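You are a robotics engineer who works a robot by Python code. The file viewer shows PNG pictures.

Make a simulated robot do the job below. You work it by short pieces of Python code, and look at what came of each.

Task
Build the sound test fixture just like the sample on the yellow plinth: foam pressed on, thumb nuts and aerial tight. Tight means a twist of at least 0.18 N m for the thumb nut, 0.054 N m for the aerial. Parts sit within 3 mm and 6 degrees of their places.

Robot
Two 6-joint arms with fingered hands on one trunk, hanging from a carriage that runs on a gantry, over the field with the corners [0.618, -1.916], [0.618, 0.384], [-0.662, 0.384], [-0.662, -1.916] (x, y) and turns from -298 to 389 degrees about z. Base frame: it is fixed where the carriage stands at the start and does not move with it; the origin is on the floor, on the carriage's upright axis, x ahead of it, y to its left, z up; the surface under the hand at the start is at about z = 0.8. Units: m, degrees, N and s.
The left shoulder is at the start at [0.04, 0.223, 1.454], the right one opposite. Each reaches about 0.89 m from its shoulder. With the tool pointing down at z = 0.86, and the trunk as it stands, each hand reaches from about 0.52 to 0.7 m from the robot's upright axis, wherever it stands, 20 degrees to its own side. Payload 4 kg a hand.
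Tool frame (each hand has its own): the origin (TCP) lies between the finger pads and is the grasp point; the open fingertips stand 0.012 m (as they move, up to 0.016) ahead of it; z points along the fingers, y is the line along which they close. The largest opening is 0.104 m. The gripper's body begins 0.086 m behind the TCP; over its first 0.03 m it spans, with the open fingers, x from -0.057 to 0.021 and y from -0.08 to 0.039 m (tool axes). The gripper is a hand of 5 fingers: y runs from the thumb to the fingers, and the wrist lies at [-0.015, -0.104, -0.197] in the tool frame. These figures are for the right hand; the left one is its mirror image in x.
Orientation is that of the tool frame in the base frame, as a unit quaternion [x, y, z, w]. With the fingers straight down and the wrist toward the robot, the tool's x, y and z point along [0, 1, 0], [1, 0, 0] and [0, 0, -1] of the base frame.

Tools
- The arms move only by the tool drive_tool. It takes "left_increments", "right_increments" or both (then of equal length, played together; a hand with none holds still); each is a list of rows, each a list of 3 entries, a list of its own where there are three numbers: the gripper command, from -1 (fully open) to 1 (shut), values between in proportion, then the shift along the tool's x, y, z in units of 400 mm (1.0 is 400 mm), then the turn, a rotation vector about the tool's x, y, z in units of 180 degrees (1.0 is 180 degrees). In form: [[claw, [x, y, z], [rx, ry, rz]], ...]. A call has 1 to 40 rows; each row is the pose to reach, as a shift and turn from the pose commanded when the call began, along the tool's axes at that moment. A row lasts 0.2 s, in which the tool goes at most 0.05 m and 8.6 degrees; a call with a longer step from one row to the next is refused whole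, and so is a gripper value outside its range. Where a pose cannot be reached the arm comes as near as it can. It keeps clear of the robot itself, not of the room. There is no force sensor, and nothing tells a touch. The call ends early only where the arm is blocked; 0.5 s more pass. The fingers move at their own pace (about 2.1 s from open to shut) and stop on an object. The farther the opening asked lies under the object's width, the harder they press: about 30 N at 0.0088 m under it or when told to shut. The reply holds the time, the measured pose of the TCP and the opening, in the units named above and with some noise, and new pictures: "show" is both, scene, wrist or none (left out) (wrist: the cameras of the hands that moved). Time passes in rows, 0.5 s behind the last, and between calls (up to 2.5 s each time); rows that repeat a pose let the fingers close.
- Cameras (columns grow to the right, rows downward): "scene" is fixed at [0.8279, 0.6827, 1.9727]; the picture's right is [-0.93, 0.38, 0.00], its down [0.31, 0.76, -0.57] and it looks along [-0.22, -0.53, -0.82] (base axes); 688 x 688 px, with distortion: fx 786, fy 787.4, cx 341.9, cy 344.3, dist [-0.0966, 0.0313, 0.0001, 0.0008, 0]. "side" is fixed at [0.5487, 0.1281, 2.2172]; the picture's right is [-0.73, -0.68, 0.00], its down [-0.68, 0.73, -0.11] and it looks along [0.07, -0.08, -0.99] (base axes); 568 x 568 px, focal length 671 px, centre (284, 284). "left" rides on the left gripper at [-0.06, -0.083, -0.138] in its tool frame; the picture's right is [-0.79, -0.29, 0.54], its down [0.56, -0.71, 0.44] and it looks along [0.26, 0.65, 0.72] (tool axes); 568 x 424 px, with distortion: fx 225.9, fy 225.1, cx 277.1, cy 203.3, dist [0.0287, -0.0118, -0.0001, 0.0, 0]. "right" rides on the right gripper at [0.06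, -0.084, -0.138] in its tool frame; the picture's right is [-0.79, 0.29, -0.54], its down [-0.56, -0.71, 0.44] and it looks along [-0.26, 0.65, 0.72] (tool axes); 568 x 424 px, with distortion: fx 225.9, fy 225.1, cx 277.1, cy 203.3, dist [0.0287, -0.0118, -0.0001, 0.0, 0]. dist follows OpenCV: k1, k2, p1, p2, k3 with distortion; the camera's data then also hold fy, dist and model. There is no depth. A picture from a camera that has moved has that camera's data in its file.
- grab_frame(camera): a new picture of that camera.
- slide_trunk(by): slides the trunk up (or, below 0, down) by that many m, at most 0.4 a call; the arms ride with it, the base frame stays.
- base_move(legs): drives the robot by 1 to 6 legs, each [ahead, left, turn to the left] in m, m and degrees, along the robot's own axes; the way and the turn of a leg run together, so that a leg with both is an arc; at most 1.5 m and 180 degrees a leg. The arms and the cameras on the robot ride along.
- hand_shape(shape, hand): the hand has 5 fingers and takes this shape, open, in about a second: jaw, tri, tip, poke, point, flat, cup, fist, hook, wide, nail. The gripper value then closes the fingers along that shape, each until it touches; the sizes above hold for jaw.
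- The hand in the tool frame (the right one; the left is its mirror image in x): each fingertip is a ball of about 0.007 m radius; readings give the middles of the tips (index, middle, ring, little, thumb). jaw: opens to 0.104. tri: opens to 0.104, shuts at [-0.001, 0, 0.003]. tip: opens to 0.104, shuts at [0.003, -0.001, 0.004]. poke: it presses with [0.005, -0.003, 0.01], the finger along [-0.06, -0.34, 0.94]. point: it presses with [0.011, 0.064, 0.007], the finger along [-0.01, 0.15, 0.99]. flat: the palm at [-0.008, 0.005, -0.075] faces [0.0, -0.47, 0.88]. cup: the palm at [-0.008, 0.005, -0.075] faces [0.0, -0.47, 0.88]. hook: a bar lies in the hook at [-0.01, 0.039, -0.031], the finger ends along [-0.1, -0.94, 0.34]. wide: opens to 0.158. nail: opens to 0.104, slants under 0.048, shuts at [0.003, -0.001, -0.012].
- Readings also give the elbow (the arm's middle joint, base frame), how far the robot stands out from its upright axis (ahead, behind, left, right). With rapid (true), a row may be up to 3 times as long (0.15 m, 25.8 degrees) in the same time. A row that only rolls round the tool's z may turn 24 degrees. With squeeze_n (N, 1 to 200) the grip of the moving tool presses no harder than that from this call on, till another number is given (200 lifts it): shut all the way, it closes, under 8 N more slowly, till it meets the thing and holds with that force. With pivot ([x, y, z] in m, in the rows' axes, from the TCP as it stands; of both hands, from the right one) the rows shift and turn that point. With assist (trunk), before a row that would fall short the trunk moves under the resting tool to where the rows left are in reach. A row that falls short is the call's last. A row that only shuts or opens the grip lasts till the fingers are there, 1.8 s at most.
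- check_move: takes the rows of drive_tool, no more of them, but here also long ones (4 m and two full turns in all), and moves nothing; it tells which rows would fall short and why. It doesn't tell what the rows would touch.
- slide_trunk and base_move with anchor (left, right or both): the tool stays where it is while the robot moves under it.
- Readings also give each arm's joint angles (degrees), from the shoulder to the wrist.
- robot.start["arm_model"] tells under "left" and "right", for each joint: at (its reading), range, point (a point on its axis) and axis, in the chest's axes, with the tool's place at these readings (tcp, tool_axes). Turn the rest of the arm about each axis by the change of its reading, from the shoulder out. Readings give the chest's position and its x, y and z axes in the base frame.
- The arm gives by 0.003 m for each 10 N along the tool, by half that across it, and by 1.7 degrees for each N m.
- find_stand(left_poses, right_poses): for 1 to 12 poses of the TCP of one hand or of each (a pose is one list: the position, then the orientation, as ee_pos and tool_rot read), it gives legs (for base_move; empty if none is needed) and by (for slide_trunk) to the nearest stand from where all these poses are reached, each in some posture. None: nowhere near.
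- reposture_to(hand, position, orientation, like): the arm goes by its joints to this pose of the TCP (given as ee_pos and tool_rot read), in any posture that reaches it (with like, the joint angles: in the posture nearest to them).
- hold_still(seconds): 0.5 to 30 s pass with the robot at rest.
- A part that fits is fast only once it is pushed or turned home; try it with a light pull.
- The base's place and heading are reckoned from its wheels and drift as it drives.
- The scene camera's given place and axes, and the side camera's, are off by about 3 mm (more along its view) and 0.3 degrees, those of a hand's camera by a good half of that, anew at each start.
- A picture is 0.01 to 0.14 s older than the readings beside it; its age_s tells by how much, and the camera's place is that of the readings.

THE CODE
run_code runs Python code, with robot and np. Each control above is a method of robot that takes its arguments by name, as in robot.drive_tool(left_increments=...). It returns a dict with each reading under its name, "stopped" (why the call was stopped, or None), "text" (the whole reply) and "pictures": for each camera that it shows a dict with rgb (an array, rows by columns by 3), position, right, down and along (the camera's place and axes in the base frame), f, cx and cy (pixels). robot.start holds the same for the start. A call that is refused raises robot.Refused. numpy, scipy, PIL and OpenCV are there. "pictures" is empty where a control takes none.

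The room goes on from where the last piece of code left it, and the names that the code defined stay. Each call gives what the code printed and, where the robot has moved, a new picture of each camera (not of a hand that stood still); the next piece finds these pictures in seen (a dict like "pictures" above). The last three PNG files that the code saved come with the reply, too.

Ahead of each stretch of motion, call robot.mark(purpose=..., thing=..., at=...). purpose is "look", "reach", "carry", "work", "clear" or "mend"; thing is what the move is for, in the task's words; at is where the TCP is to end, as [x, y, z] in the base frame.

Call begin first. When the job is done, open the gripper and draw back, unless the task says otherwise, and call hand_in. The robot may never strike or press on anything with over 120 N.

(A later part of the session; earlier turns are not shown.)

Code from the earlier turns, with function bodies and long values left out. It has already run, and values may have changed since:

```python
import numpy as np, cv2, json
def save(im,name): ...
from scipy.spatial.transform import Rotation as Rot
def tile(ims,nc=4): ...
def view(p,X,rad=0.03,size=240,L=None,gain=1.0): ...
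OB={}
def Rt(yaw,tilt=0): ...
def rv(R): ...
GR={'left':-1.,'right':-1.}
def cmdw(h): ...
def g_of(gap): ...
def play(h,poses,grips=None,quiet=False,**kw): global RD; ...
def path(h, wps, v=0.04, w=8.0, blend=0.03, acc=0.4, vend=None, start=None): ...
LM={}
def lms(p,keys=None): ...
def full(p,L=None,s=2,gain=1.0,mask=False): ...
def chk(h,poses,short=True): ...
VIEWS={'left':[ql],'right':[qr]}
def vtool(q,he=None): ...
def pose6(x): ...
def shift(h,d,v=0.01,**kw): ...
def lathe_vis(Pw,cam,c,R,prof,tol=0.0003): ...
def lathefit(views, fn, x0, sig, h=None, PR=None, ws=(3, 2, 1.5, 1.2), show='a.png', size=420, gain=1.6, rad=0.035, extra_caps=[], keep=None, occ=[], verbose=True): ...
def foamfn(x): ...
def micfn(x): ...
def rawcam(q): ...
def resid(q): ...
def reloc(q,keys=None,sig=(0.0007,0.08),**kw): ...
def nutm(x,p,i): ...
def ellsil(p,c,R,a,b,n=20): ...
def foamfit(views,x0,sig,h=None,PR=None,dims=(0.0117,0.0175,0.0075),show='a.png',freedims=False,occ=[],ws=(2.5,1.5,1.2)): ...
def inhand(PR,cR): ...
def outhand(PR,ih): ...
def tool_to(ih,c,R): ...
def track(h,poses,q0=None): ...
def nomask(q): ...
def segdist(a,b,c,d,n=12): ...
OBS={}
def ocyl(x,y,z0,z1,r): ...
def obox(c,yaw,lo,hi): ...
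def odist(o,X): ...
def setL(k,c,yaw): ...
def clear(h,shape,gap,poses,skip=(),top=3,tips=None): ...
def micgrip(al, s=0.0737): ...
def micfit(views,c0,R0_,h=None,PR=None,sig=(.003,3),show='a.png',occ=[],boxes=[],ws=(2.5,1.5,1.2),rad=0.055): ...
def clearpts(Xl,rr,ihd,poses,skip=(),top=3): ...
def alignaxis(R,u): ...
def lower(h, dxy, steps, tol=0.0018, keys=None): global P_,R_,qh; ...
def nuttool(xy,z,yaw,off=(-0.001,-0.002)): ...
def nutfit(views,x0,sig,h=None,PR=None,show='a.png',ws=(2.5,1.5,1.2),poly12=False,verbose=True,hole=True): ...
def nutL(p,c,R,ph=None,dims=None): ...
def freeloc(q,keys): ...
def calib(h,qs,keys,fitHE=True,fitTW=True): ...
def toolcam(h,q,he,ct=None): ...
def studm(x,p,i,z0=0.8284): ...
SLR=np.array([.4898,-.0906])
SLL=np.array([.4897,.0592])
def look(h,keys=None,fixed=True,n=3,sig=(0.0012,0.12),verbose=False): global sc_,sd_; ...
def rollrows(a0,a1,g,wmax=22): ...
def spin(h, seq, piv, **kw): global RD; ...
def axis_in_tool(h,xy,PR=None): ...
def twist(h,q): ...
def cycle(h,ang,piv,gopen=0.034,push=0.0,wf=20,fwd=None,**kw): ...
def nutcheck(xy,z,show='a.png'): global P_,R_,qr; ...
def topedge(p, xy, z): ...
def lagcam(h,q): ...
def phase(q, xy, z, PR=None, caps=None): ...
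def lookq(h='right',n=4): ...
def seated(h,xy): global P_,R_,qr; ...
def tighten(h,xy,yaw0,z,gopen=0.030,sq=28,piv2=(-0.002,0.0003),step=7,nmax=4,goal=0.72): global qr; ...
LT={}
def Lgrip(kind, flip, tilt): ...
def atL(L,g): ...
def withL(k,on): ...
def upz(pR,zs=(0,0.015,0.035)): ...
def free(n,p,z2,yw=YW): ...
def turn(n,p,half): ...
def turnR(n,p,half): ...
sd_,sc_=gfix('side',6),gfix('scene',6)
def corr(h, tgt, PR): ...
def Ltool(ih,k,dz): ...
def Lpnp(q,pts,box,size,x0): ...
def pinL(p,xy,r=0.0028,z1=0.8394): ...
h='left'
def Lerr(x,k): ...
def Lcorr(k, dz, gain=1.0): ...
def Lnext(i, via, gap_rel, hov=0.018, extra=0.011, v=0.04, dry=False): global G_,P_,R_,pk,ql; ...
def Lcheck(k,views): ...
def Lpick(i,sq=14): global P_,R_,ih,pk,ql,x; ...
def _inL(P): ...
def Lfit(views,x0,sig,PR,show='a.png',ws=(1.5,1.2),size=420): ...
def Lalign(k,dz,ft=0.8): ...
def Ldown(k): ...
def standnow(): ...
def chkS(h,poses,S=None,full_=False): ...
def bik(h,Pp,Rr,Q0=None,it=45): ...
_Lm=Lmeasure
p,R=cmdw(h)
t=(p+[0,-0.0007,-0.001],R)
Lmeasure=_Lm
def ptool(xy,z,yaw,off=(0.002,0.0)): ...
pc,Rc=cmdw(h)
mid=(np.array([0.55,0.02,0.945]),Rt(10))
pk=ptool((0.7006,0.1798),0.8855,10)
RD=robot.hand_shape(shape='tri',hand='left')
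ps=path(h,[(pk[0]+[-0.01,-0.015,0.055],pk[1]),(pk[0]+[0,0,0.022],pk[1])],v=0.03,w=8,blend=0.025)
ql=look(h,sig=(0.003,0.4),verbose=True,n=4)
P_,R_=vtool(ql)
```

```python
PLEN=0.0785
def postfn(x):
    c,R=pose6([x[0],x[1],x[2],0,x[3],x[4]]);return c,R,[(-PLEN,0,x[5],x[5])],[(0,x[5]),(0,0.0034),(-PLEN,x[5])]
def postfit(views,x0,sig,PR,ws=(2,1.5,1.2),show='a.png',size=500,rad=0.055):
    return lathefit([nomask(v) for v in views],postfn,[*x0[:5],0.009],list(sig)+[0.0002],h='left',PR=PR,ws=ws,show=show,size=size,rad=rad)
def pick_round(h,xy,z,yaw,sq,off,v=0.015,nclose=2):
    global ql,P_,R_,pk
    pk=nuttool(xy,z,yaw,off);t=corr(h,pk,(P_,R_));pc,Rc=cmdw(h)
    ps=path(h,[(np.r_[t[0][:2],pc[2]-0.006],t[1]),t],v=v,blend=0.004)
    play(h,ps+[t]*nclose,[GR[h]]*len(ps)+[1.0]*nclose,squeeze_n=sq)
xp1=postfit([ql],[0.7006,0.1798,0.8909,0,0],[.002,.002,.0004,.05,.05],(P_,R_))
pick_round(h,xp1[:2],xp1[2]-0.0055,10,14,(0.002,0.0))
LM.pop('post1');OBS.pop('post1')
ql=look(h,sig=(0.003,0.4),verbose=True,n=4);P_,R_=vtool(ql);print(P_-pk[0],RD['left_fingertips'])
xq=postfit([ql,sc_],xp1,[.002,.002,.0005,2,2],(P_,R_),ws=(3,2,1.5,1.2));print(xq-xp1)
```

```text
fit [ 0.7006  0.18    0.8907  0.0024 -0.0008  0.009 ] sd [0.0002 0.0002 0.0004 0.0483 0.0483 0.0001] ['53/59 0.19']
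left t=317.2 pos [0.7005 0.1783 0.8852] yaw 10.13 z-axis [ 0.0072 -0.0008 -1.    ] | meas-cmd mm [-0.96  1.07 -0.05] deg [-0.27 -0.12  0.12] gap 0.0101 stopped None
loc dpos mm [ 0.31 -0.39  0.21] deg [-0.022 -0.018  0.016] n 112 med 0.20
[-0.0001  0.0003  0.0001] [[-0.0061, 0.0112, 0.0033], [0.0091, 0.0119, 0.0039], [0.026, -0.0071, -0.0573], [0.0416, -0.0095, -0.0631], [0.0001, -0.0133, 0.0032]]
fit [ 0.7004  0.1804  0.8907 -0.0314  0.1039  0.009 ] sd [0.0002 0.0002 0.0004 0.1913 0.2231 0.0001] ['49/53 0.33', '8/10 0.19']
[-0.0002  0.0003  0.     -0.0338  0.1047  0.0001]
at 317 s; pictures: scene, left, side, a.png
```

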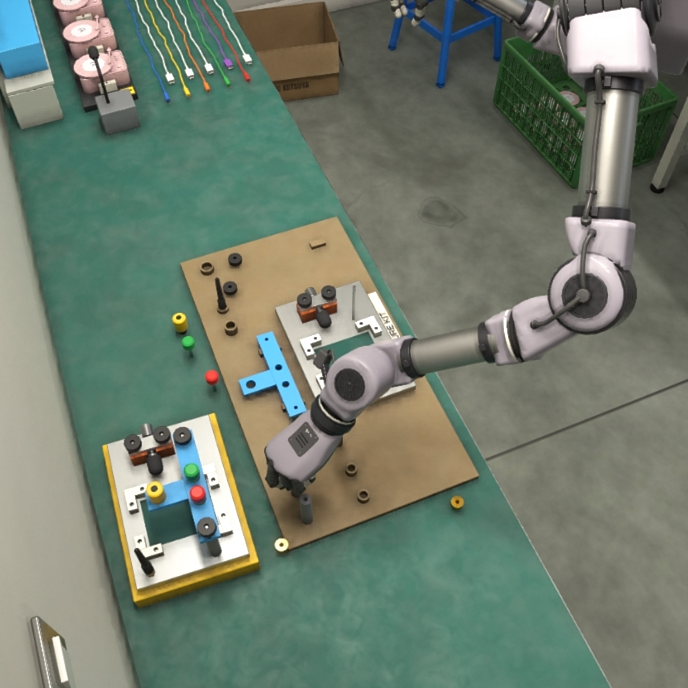

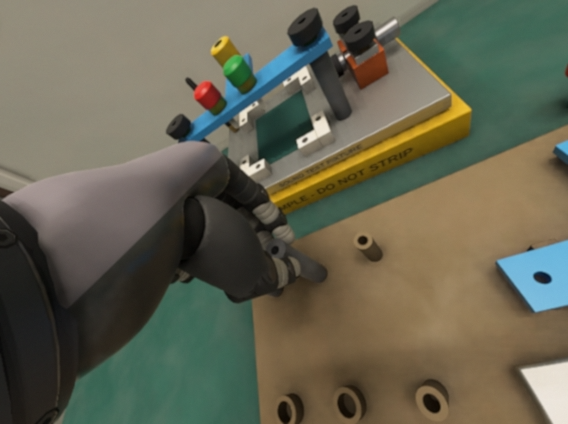

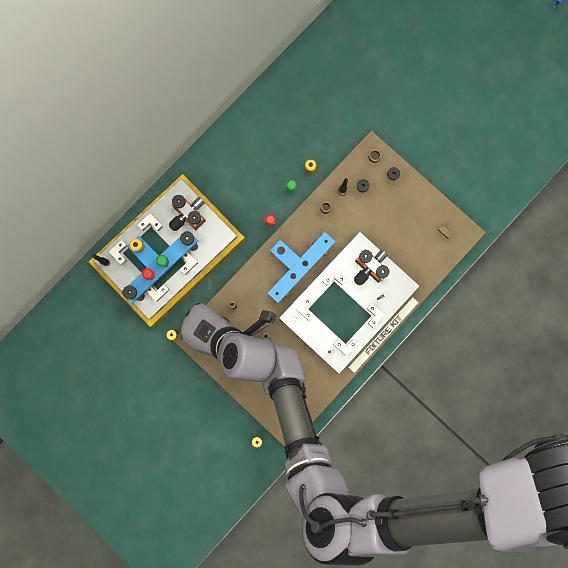

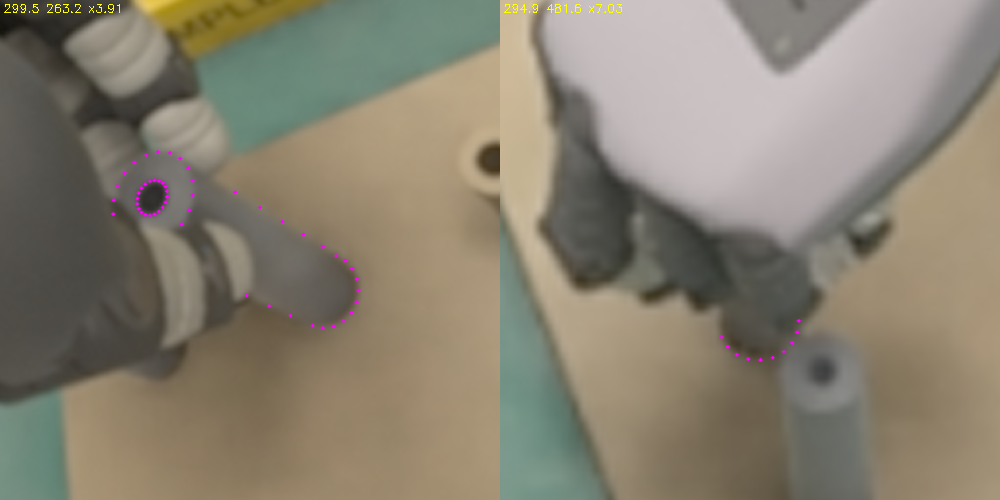

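```python
def rpose(x): return pose6([x[0],x[1],x[2],0,x[3],x[4]])
def rpar(c,R):
    z=R[:,2];return np.array([*c,np.degrees(np.arcsin(-z[1])),np.degrees(np.arcsin(z[0]))])
ih=inhand((P_,R_),rpose(xq));PP=np.array([[0,0,z] for z in np.linspace(-PLEN+0.009,-0.009,7)])
def rtool(ih,c,yaw):
    # tool pose with the held round part upright at c
    R=Rt(yaw);ax=R@ih[1][:,2];v=np.cross(ax,[0,0,1.]);R=Rot.from_rotvec(v).as_matrix()@R
    return np.array(c)-R@ih[0],R
STOP=0.9245
tg=rtool(ih,[*SLR[:2],STOP+0.006+PLEN],-25);pc,Rc=cmdw(h)
ps=path(h,[(pc+[0,0,0.06],Rc),(np.array([0.62,0.04,0.985]),Rt(-5)),(tg[0]+[0.02,0.02,0.012],tg[1]),tg],v=0.035,w=8,blend=0.02)
print(len(ps),clear(h,'tri',0.012,ps),clearpts(PP,0.009,ih,ps[1:],skip=('board',)),track(h,ps)[1].min(),chk(h,ps+[(tg[0]-[0,0,0.1],tg[1])])[:200])
robot.mark(purpose='carry',thing='grey post',at=[float(a) for a in tg[0]-[0,0,0.102]])
play(h,ps)
def Pmeasure(xy,sig=(.001,.001,.0005,2,2),ws=(3,2,1.5,1.2),show='a.png',fixed=True):
    global ql,P_,R_,xq,ih,foot
    ql=look('left',sig=(0.003,0.4),n=5);P_,R_=vtool(ql);x0=rpar(*outhand((P_,R_),ih))
    xq=postfit([ql,sc_]+([sd_] if fixed=='both' else []),x0,sig,(P_,R_),ws=ws,show=show);c,Rm=rpose(xq);foot=c+Rm@[0,0,-PLEN];ih=inhand((P_,R_),(c,Rm))
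    print('slip',((xq[:3]-x0[:3])*1000).round(2),(xq[3:5]-x0[3:5]).round(2),'top-stud',((c[:2]-xy[:2])*1000).round(2),'foot-stud',((foot[:2]-xy[:2])*1000).round(2),'foot z %.4f'%foot[2],np.array(RD['left_fingertips'])[[0,1,4]].ravel()*1000)
Pmeasure(SLR)
save(full(ql,lms(ql),s=2),'b.png')
```

```text
14 [('post2', 26.0, 'mid0'), ('h_p1', 54.7, 'idx0'), ('studLR', 67.8, 'mid0')] [('studLR', 5.0), ('post2', 31.9), ('h_p1', 38.7)] 10.903105297660773 every row is in reach
left fingertips at the last pose, as now bent (base frame): [[0.496, -0.103, 0.899], [0.504, -0.089, 0.899], [0.493, -0.066, 0.961], [0.497, -0.05, 0.966], [0.476, -0.087, 0.9]]
left t=320.5 pos [ 0.4896 -0.0928  1.0039] yaw -24.75 z-axis [ 0.0098 -0.0079 -0.9999] | meas-cmd mm [ 0.51 -0.2   0.32] deg [-0.06 -0.33  0.25] gap 0.01 stopped None
fit [ 0.4886 -0.0901  1.0094 -1.2359 -1.0751  0.0087] sd [0.0002 0.0001 0.0003 0.1184 0.1721 0.0001] ['45/53 0.29', '19/21 0.39']
slip [-0.54  0.56  0.64] [-1.09 -0.79] top-stud [-1.19  0.47] foot-stud [ 0.28 -1.22] foot z 0.9310 [ -6.3   9.8   4.1   9.3  10.8   4.1   0.1 -13.3   3.2]
at 320 s; pictures: scene, left, side, a.png, b.png
```

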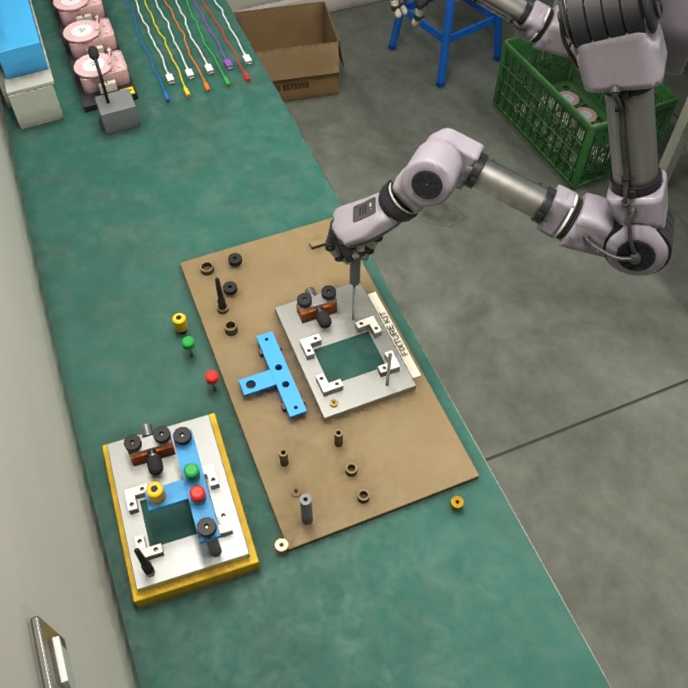

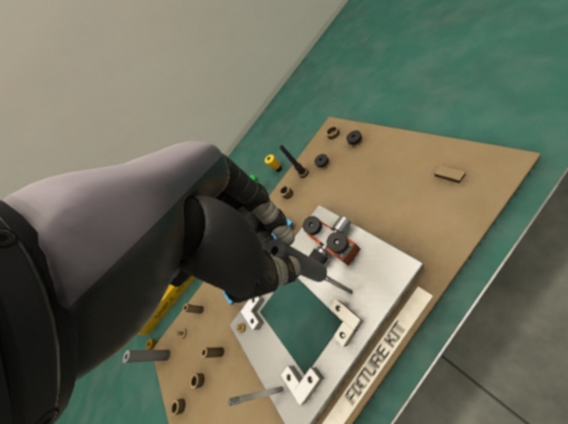

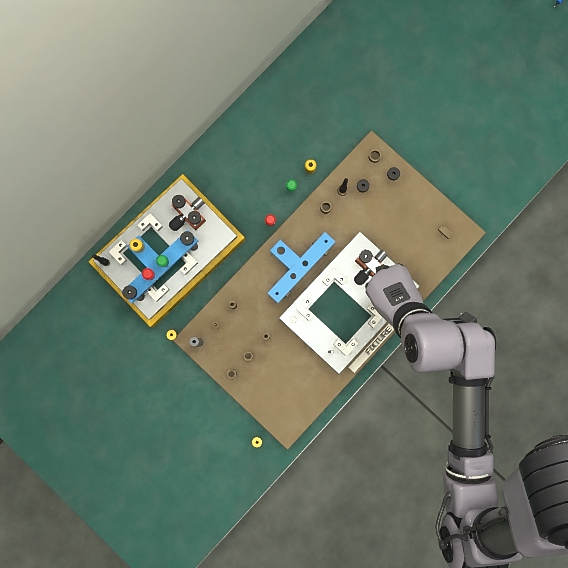

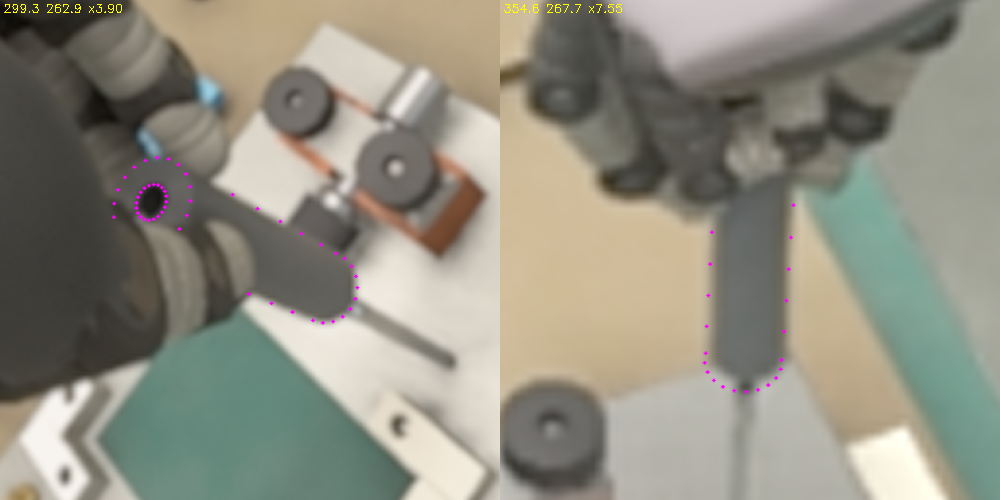

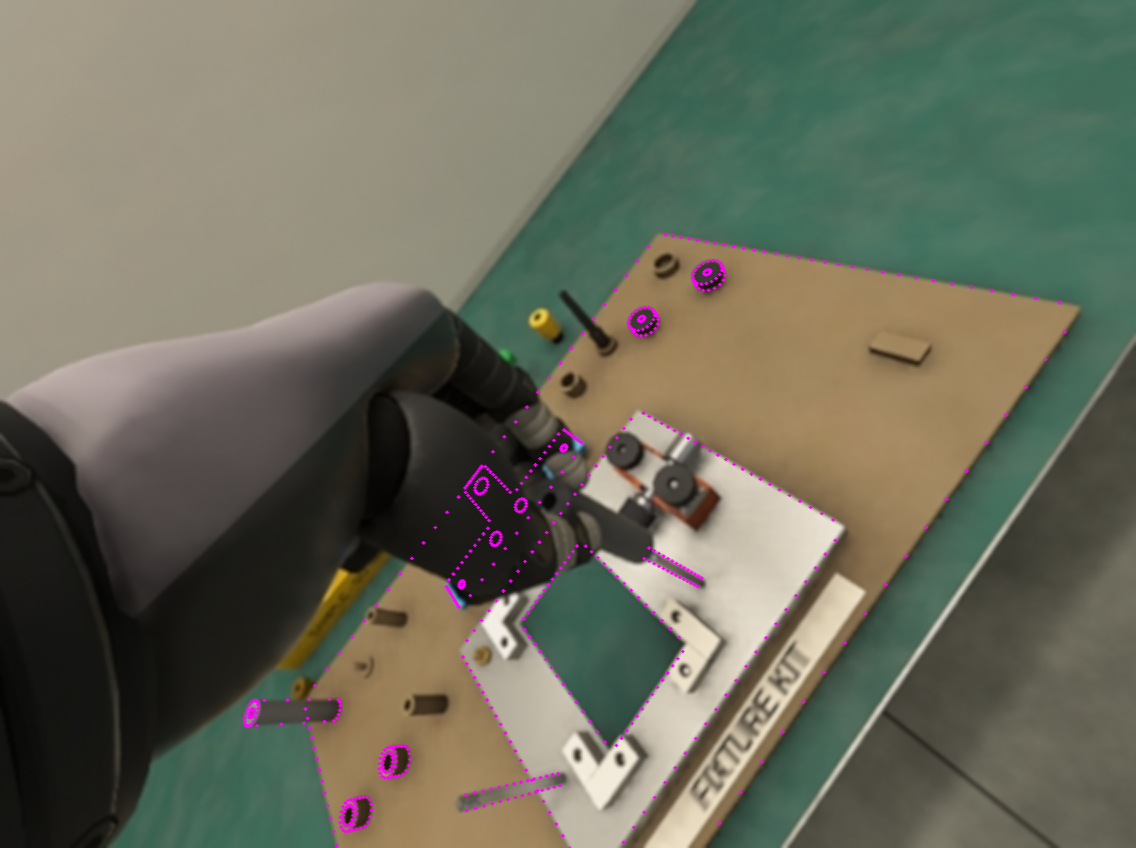

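```python
def postfn2(x):
    c,R=pose6([x[0],x[1],x[2],0,x[3],x[4]]);return c,R,[(-x[6],0,x[5],x[5])],[(0,x[5]),(0,0.0034),(-x[6],x[5])]
for L0 in (0.075,0.078):
    xx=lathefit([nomask(ql),sc_],postfn2,[*xq[:5],0.009,L0],[.002,.002,.0007,2,2,.0002,.003],h='left',PR=(P_,R_),ws=(2,1.5,1.2),size=600,rad=0.055)
    c,Rm=rpose(xx);ft=c+Rm@[0,0,-xx[6]];print((c[:2]-SLR[:2])*1000,(ft[:2]-SLR[:2])*1000,ft[2])
save(tile([view(v,[0.7006,0.1798,0.82],0.025,400,gain=1.3) for v in (ql,sc_,sd_)],3),'b.png')
```

```text
fit [ 0.4891 -0.09    1.0088 -1.5784  0.2092  0.0087  0.0751] sd [0.0004 0.0001 0.0005 0.1359 0.313  0.0001 0.0006] ['44/52 0.26', '19/21 0.05']
[-0.6588  0.563 ] [-0.9328 -1.5044] 0.9337539123860712
fit [ 0.4891 -0.0901  1.0089 -1.5645  0.1527  0.0087  0.0752] sd [0.0004 0.0001 0.0005 0.1357 0.3142 0.0001 0.0006] ['44/53 0.26', '19/21 0.04']
[-0.7208  0.5495] [-0.9212 -1.5035] 0.9337110391264052
at 320 s; pictures: a.png, b.png
```

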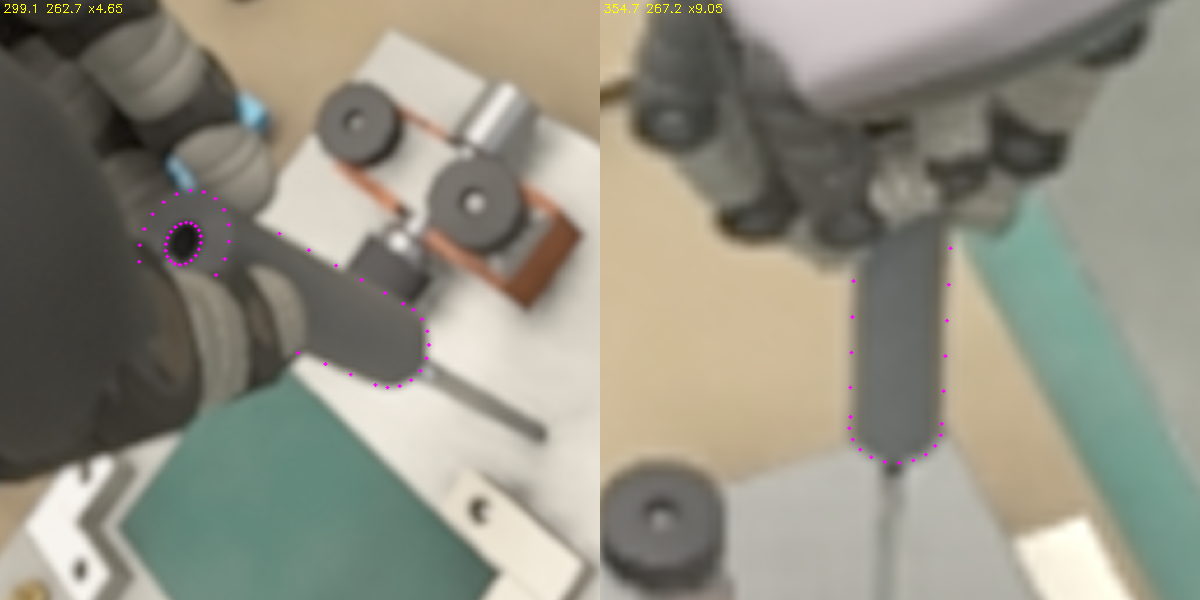

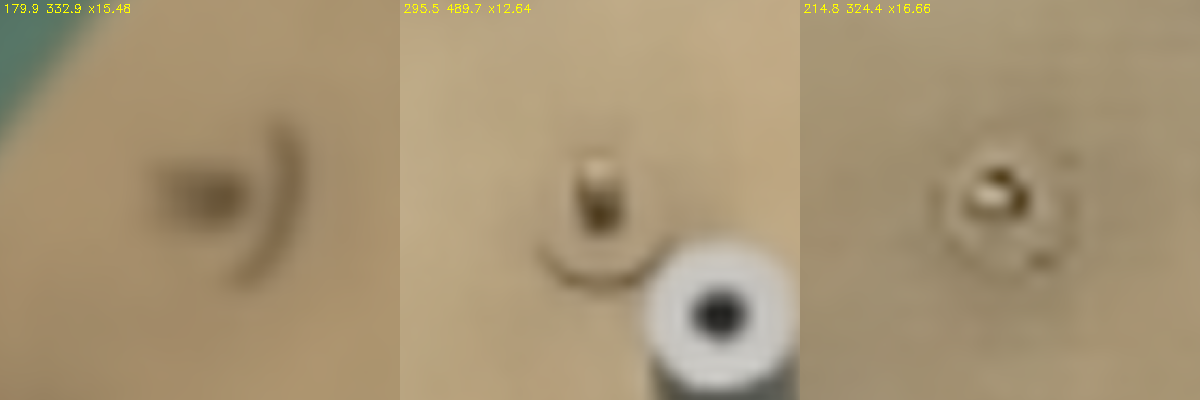

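```python
PLEN=0.0757
xq=postfit([ql,sc_],xx,[.002,.002,.0007,2,2],(P_,R_),show=None);ih=inhand((P_,R_),rpose(xq))
def Palign(xy,zfoot):
    c,Rm=outhand((P_,R_),ih);Rr=Rot.from_rotvec(np.cross(Rm[:,2],[0,0,1.])).as_matrix()
    Rn=Rr@R_;tg=(np.array([xy[0],xy[1],zfoot+PLEN])-Rn@ih[0],Rn);t=corr('left',tg,(P_,R_))
    print('corr',((t[0]-cmdw('left')[0])*1000).round(1),rv(t[1]@cmdw('left')[1].T).round(1))
    play('left',path('left',[t],v=0.008,w=4),quiet=True)
Palign(SLR,STOP+0.003);Pmeasure(SLR)
```

```text
fit [ 0.4889 -0.0901  1.0091 -1.5221  0.0155  0.0087] sd [0.0002 0.0001 0.0002 0.1225 0.1779 0.0001] ['44/53 0.27', '19/21 0.07']
corr [ 0.9 -0.4 -6. ] [ 1.5 -0.  -0. ]
fit [ 0.4915 -0.0908  1.0038 -0.1577  0.157   0.0087] sd [0.0002 0.0001 0.0002 0.126  0.1813 0.0001] ['42/53 0.23', '20/21 0.11']
slip [ 0.    0.03 -0.05] [ 0.02 -0.01] top-stud [ 1.72 -0.19] foot-stud [ 1.51 -0.4 ] foot z 0.9281 [ -6.3   9.8   4.1   9.3  10.8   4.1   0.1 -13.3   3.2]
at 321 s; pictures: scene, left, side, a.png
```

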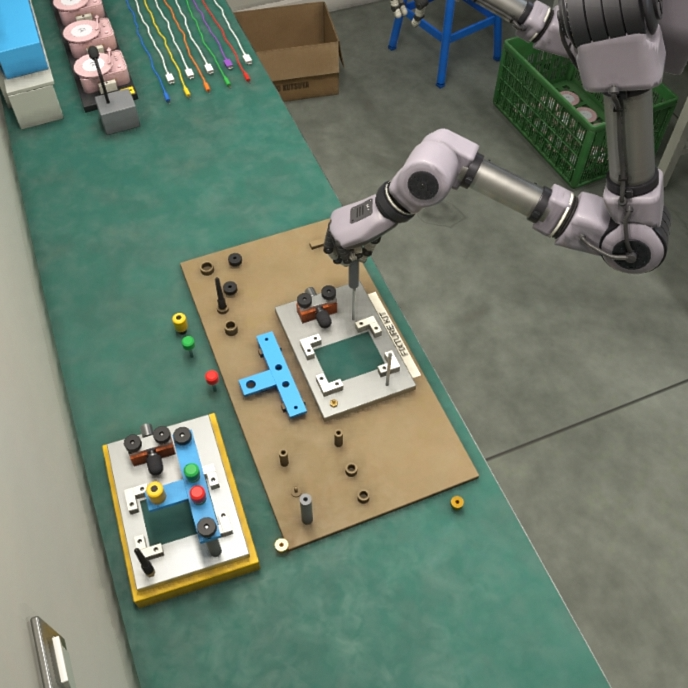

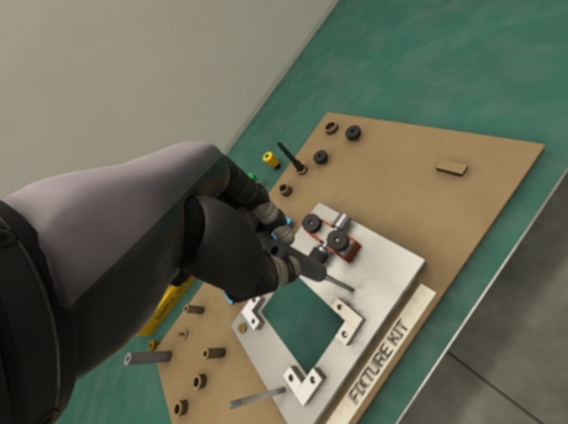

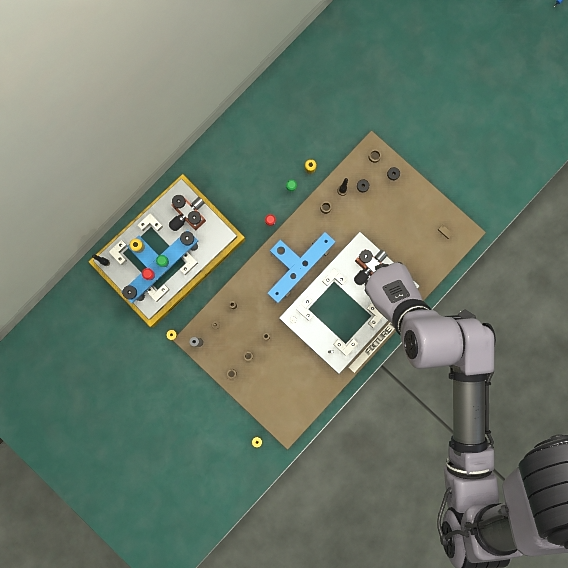

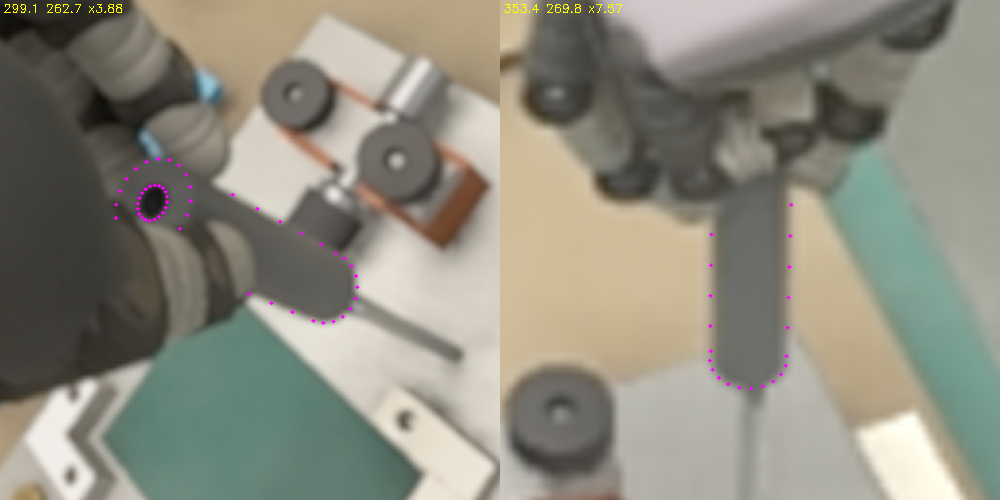

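```python
shift(h,[-0.0015,0.0004,-0.0012],quiet=True);Pmeasure(SLR)
def Pdown(xy,dz,v):
    e=(foot[:2]-xy[:2]) if foot[2]>STOP else (xq[:2]-xy[:2])
    p,R=cmdw('left');d=np.r_[-e*0.8,0];z0=foot[2]
    s=(p+d+[0,0,-0.0005],R)
    play('left',[s]+path('left',[(p+d+[0,0,-dz],R)],v=v,start=s),quiet=True);Pmeasure(xy)
    print('lag %.1f mm'%((dz-(z0-foot[2]))*1000));return dz-(z0-foot[2])
if np.abs(foot[:2]-SLR[:2]).max()<0.0008: lag=Pdown(SLR,0.009,0.003)
```

```text
fit [ 0.4889 -0.0897  1.0015  0.1262 -0.4337  0.0086] sd [0.0002 0.0001 0.0002 0.1223 0.1651 0.0001] ['39/53 0.15', '21/21 0.06']
slip [-0.16  0.28  0.08] [ 0.27 -0.68] top-stud [-0.88  0.93] foot-stud [-0.31  1.09] foot z 0.9258 [ -6.3   9.1   2.8   9.7  10.7   3.3   0.1 -13.3   3.2]
at 322 s; pictures: scene, side, a.png
```

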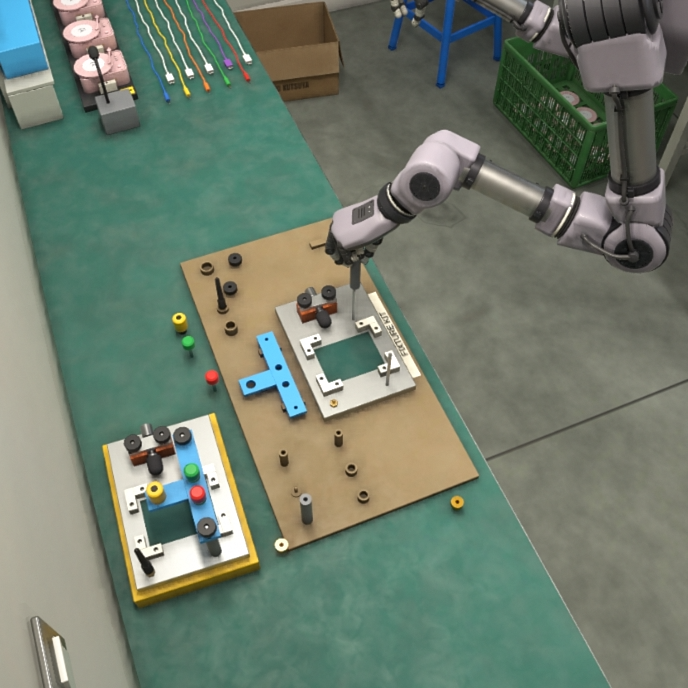

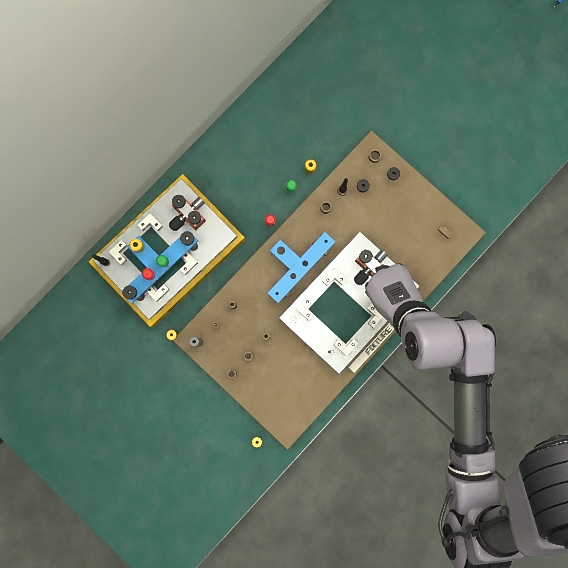

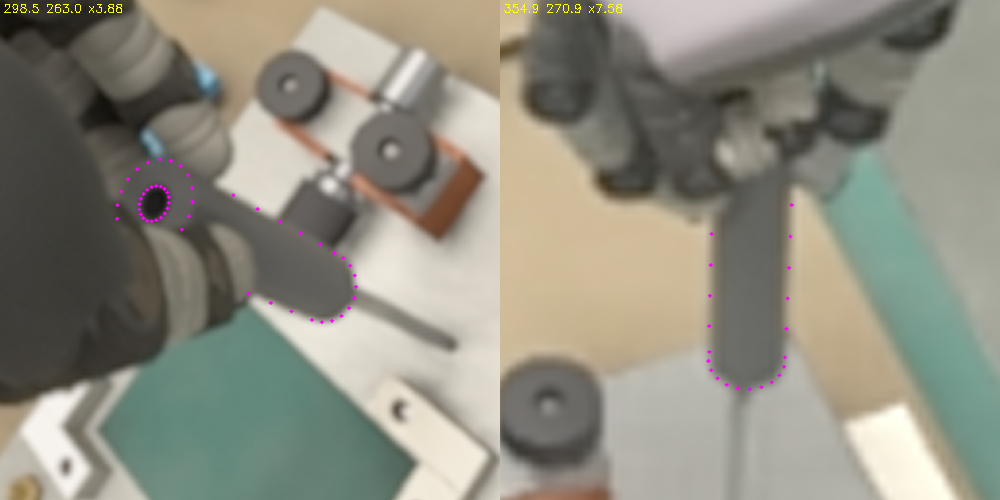

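```python
def Pdown(xy,dz,v,gain=0.6):
    e=(foot[:2]-xy[:2]) if foot[2]>STOP else (xq[:2]-xy[:2])
    p,R=cmdw('left');d=np.r_[-e*gain,0];z0=foot[2]
    s=(p+d+[0,0,-0.0005],R)
    play('left',[s]+path('left',[(p+d+[0,0,-dz],R)],v=v,start=s),quiet=True);Pmeasure(xy)
    print('lag %.1f mm'%((dz-(z0-foot[2]))*1000));return dz-(z0-foot[2])
lag=Pdown(SLR,0.007,0.003)
```

```text
fit [ 0.4891 -0.0909  0.9948  0.0519 -0.5635  0.0086] sd [0.0002 0.0001 0.0002 0.1201 0.1765 0.0001] ['39/53 0.19', '21/21 0.18']
slip [-0.28 -0.08  0.44] [-0.02 -0.1 ] top-stud [-0.73 -0.27] foot-stud [ 0.01 -0.2 ] foot z 0.9191 [ -6.3   9.1   2.8   9.7  10.7   3.3   0.1 -13.3   3.2]
lag 0.3 mm
at 323 s; pictures: scene, left, side, a.png
```

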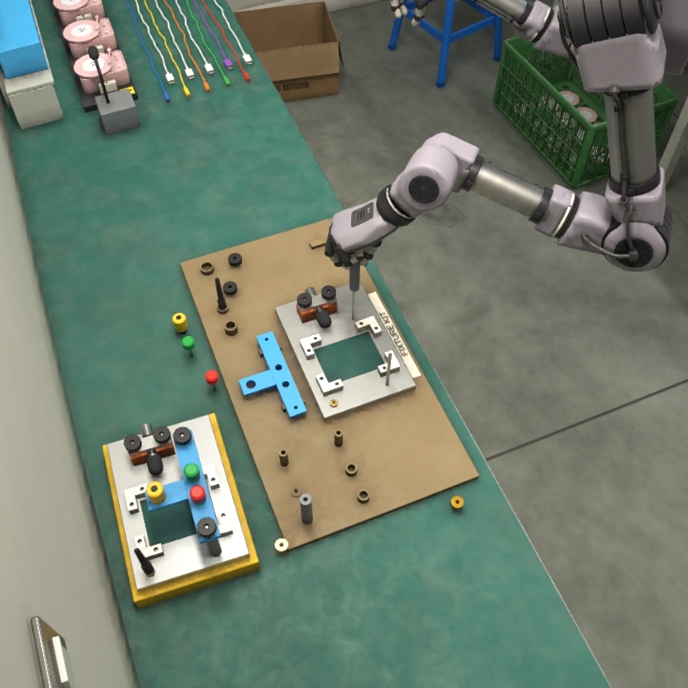

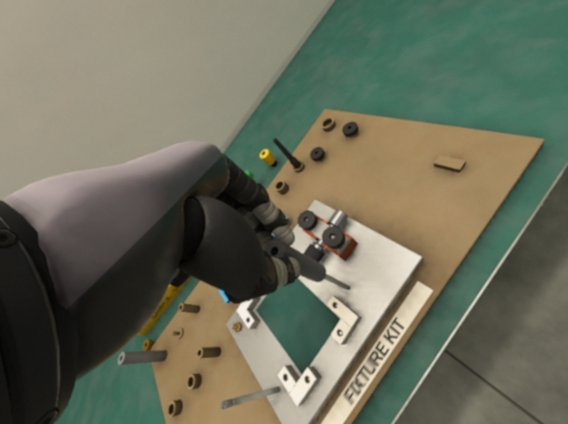

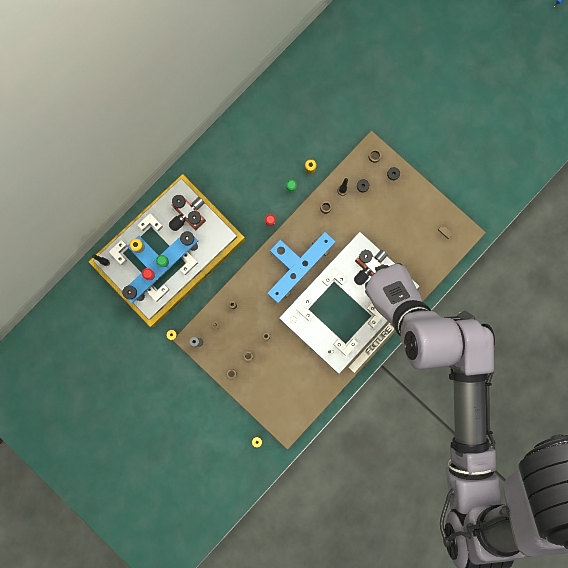

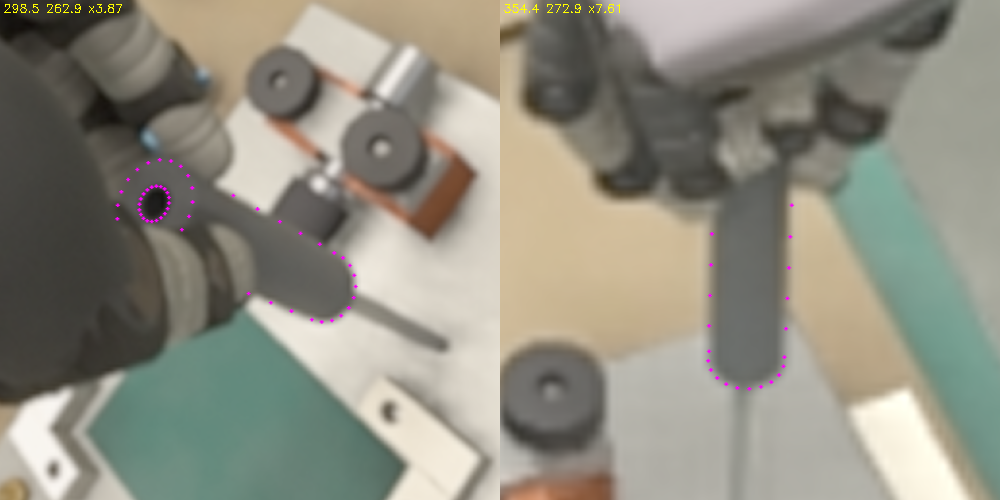

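```python
lag=Pdown(SLR,0.045,0.010)
if lag<0.002: lag=Pdown(SLR,foot[2]-0.8288,0.010)
print(P_,cmdw(h)[0])
```

```text
fit [ 0.4887 -0.0912  0.9504  0.1953 -1.4908  0.0086] sd [0.0002 0.0001 0.0002 0.1167 0.1913 0.0001] ['40/53 0.19', '21/21 0.11']
slip [-0.51 -0.17 -0.1 ] [ 0.13 -0.9 ] top-stud [-1.13 -0.6 ] foot-stud [ 0.84 -0.34] foot z 0.8747 [ -6.1   9.6   2.8   9.7  10.7   3.3  -1.  -14.2   3.3]
lag 0.6 mm
fit [ 0.4895 -0.0913  0.9044  0.3719 -1.0971  0.0087] sd [0.0004 0.0002 0.0003 0.198  0.3508 0.0001] ['26/53 0.09', '21/21 0.18']
slip [-0.13 -0.07  0.02] [0.15 0.38] top-stud [-0.26 -0.73] foot-stud [ 1.19 -0.24] foot z 0.8287 [ -5.3  10.4   4.2   9.7  10.7   3.3   0.3 -15.    2.9]
lag -0.1 mm
[ 0.4901 -0.0938  0.8981] [ 0.4897 -0.0927  0.8985]
at 327 s; pictures: scene, left, side, a.png
```

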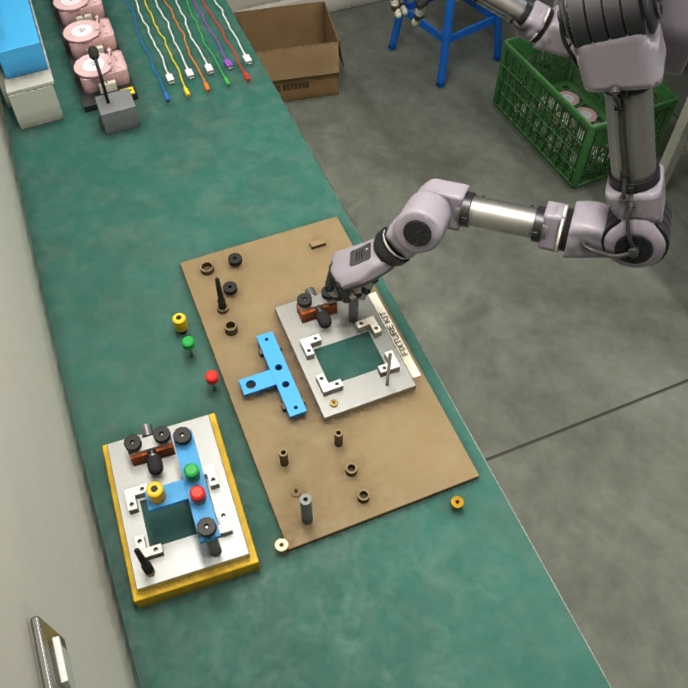

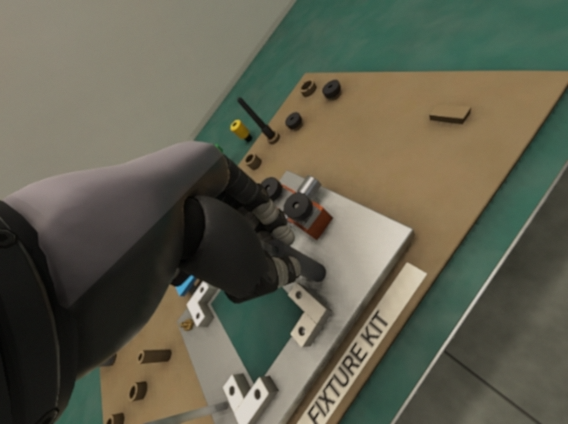

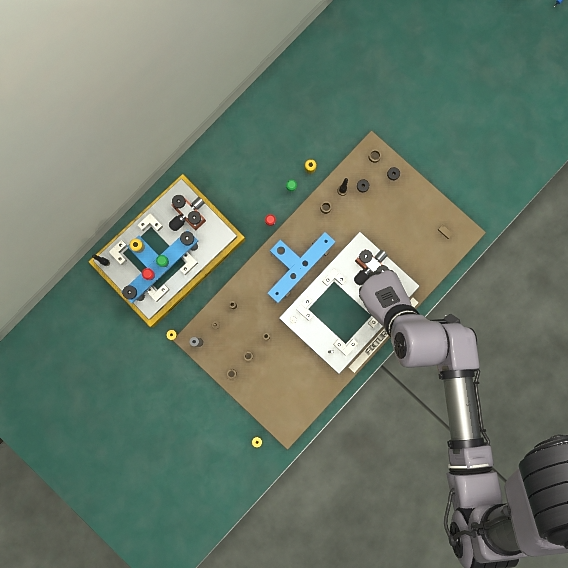

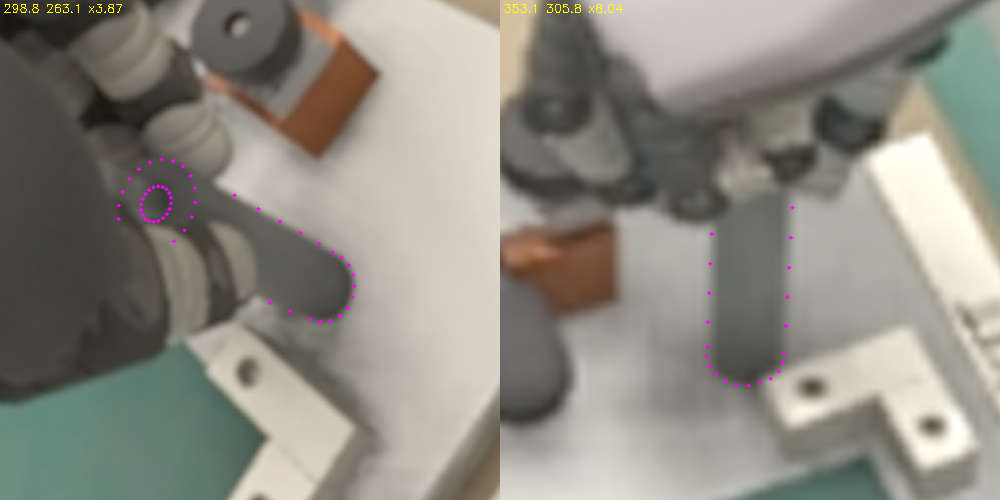

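```python
OBS['postR']=ocyl(*SLR[:2],0.8284,0.9044,0.009);LM.pop('studLR')
pc,Rc=cmdw(h);pk=ptool((0.7006,0.2296),0.8855,20)
ps=path(h,[(pc+[0,0,0.062],Rc),(np.array([0.62,0.10,0.96]),Rt(5)),(pk[0]+[-0.005,-0.01,0.055],pk[1]),(pk[0]+[0,0,0.022],pk[1])],v=0.04,w=8,blend=0.016)
print(len(ps),clear(h,'tri',0.03,ps,skip=('postR',),top=4),track(h,ps)[1].min(),chk(h,ps)[:30])
robot.mark(purpose='clear',thing='grey post',at=[float(z) for z in pc+[0,0,0.06]])
play(h,[(pc,Rc)],[g_of(0.03)],quiet=True);print('released',RD['left_finger_gap'])
robot.mark(purpose='reach',thing='grey post',at=[float(z) for z in pk[0]])
play(h,ps)
ql=look(h,sig=(0.003,0.4),verbose=True,n=4);P_,R_=vtool(ql)
xp2=postfit([ql],[0.7006,0.2296,0.8909,0,0],[.002,.002,.0004,.05,.05],(P_,R_))
assert np.linalg.norm(xp2[:2]-[0.7006,0.2296])<0.0015
pick_round(h,xp2[:2],xp2[2]-0.0055,20,14,(0.002,0.0))
LM.pop('post2');OBS.pop('post2')
ql=look(h,sig=(0.003,0.4),verbose=True,n=4);P_,R_=vtool(ql);print(P_-pk[0],RD['left_fingertips'])
xq=postfit([ql],xp2,[.002,.002,.0003,2,2],(P_,R_),ws=(3,2,1.5,1.2));print(xq-xp2);ih=inhand((P_,R_),rpose(xq))
tg=rtool(ih,[*SLL[:2],STOP+0.005+PLEN],35);pc,Rc=cmdw(h)
ps=path(h,[(pc+[0,0,0.05],Rc),(np.array([0.60,0.145,0.975]),Rt(30)),(tg[0]+[0.025,0.018,0.012],tg[1]),tg],v=0.035,w=8,blend=0.02)
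print(len(ps),clear(h,'tri',0.012,ps),clearpts(PP,0.009,ih,ps[1:],skip=('board',)),track(h,ps)[1].min(),chk(h,ps+[(tg[0]-[0,0,0.1],tg[1])])[:200])
```

```text
14 [('post2', 10.7, 'mid0'), ('studLR', 11.9, 'th0'), ('nut2', 27.6, 'idx0'), ('stud2', 36.0, 'idx0')] 14.006799726538354 every row is in reach
left fin
released 0.0313
left t=332.0 pos [0.7004 0.2286 0.9049] yaw 20.10 z-axis [-0.0018 -0.0061 -1.    ] | meas-cmd mm [-0.87  0.88 -2.63] deg [-0.35  0.1   0.1 ] gap 0.0311 stopped None
loc dpos mm [ 1.49 -0.05  0.9 ] deg [-0.16   0.022 -0.089] n 133 med 0.18
fit [ 0.7004  0.2295  0.8909 -0.013   0.0105  0.0091] sd [0.0002 0.0002 0.0004 0.0492 0.049  0.0001] ['45/58 0.31']
left t=334.7 pos [0.7003 0.228  0.8863] yaw 20.10 z-axis [ 0.0024  0.0105 -0.9999] | meas-cmd mm [-0.36 -0.    0.1 ] deg [0.   0.07 0.18] gap 0.0121 stopped None
loc dpos mm [-0.7   1.08  0.18] deg [-0.069 -0.221 -0.055] n 86 med 0.24
[-0.0007  0.0005  0.0006] [[-0.0055, 0.0109, 0.0031], [0.0098, 0.0121, 0.0043], [0.0254, -0.0068, -0.0589], [0.0422, -0.0105, -0.0648], [-0.0005, -0.0127, 0.0018]]
fit [ 0.701   0.2301  0.8909 -0.9718  0.85    0.009 ] sd [0.0002 0.0002 0.0003 0.2046 0.2282 0.0001] ['47/54 0.20']
[ 0.0006  0.0007 -0.     -0.9588  0.8396 -0.0001]
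11 [('studLL', 64.6, 'idx0'), ('sample', 72.9, 'idx1'), ('bush1', 75.8, 'mid0')] [('studLL', 1.2), ('table', 53.8), ('h_p2', 54.6)] 9.931589335763995 every row is in reach
left fingertips at the last pose, as now bent (base frame): [[0.502, 0.058, 0.897], [0.493, 0.072, 0.896], [0.467, 0.072, 0.959], [0.456, 0.083, 0.965], [0.478, 0.049, 0.897]]
at 335 s; pictures: scene, left, side, a.png
```

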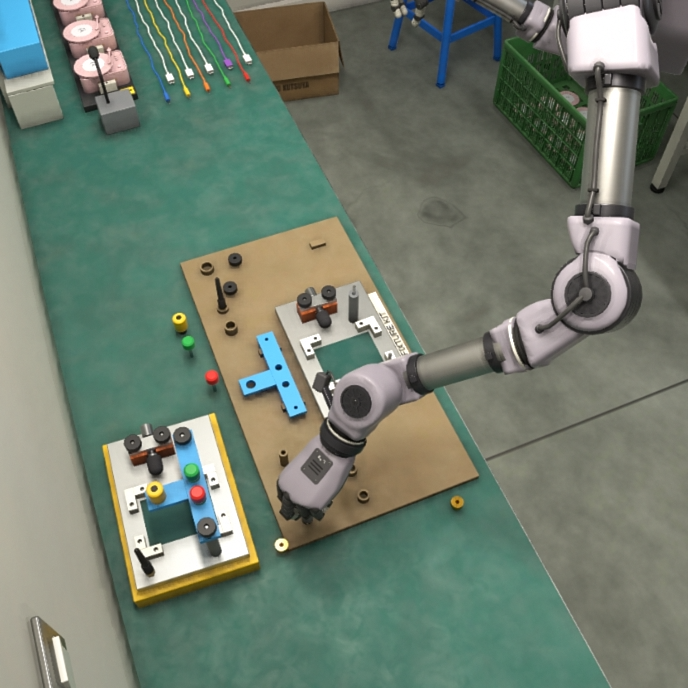

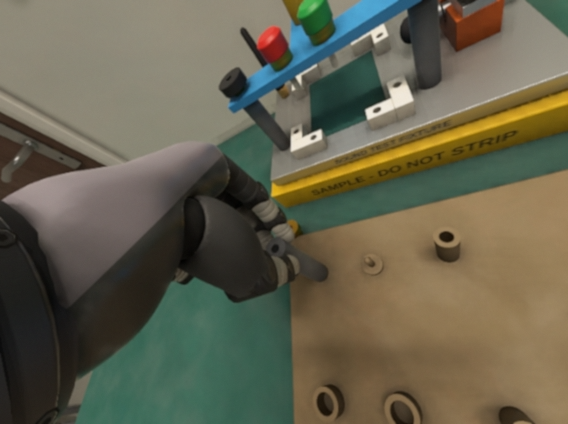

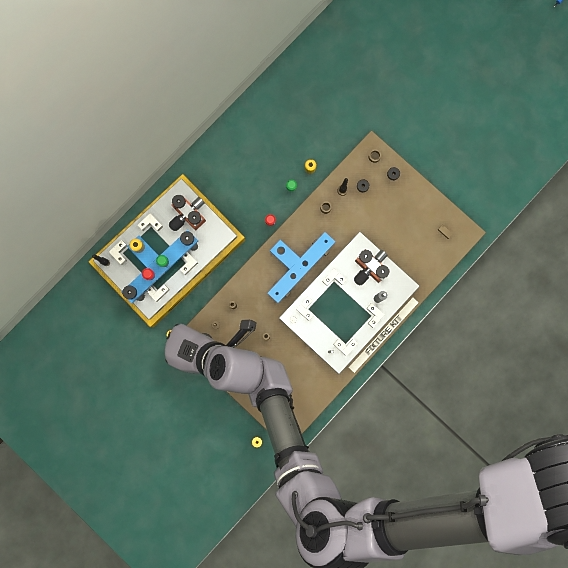

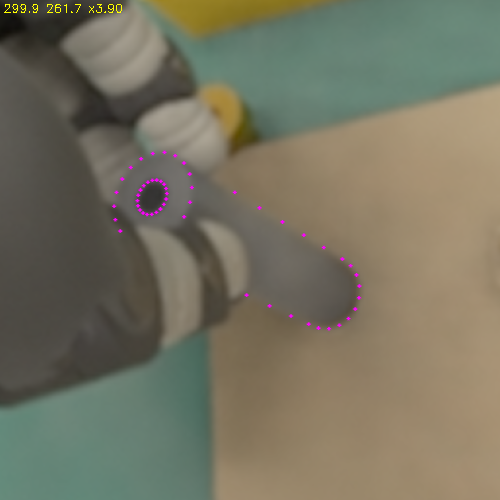

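```python
PP=np.array([[0,0,z] for z in np.linspace(-PLEN+0.009,-0.009,7)])
tg=rtool(ih,[*SLL[:2],STOP+0.007+PLEN],35)
ps=path(h,[(pc+[0,0,0.05],Rc),(np.array([0.60,0.145,0.975]),Rt(30)),(tg[0]+[0.025,0.018,0.012],tg[1]),tg],v=0.035,w=8,blend=0.02)
print(clearpts(PP,0.009,ih,ps[1:],skip=('board',)))
robot.mark(purpose='carry',thing='grey post',at=[float(a) for a in tg[0]-[0,0,0.103]])
play(h,ps);Pmeasure(SLL)
```

```text
[('studLL', 6.0), ('table', 52.8), ('bush1', 54.8)]
left t=337.6 pos [0.4889 0.0551 1.0028] yaw 34.96 z-axis [ 0.0174  0.0293 -0.9994] | meas-cmd mm [-0.79 -2.05  0.5 ] deg [-0.01 -0.12 -0.03] gap 0.0106 stopped None
fit [ 0.4895  0.0578  1.0078 -0.065  -0.3137  0.0086] sd [0.0001 0.0001 0.0002 0.1349 0.1113 0.0001] ['49/53 0.13', '26/27 0.20']
slip [ 0.25 -0.27  0.91] [0.33 0.02] top-stud [-0.21 -1.37] foot-stud [ 0.21 -1.45] foot z 0.9321 [ -6.4  11.4   4.6   9.7  11.6   2.6  -0.2 -11.5   2.4]
at 338 s; pictures: scene, left, side, a.png
```

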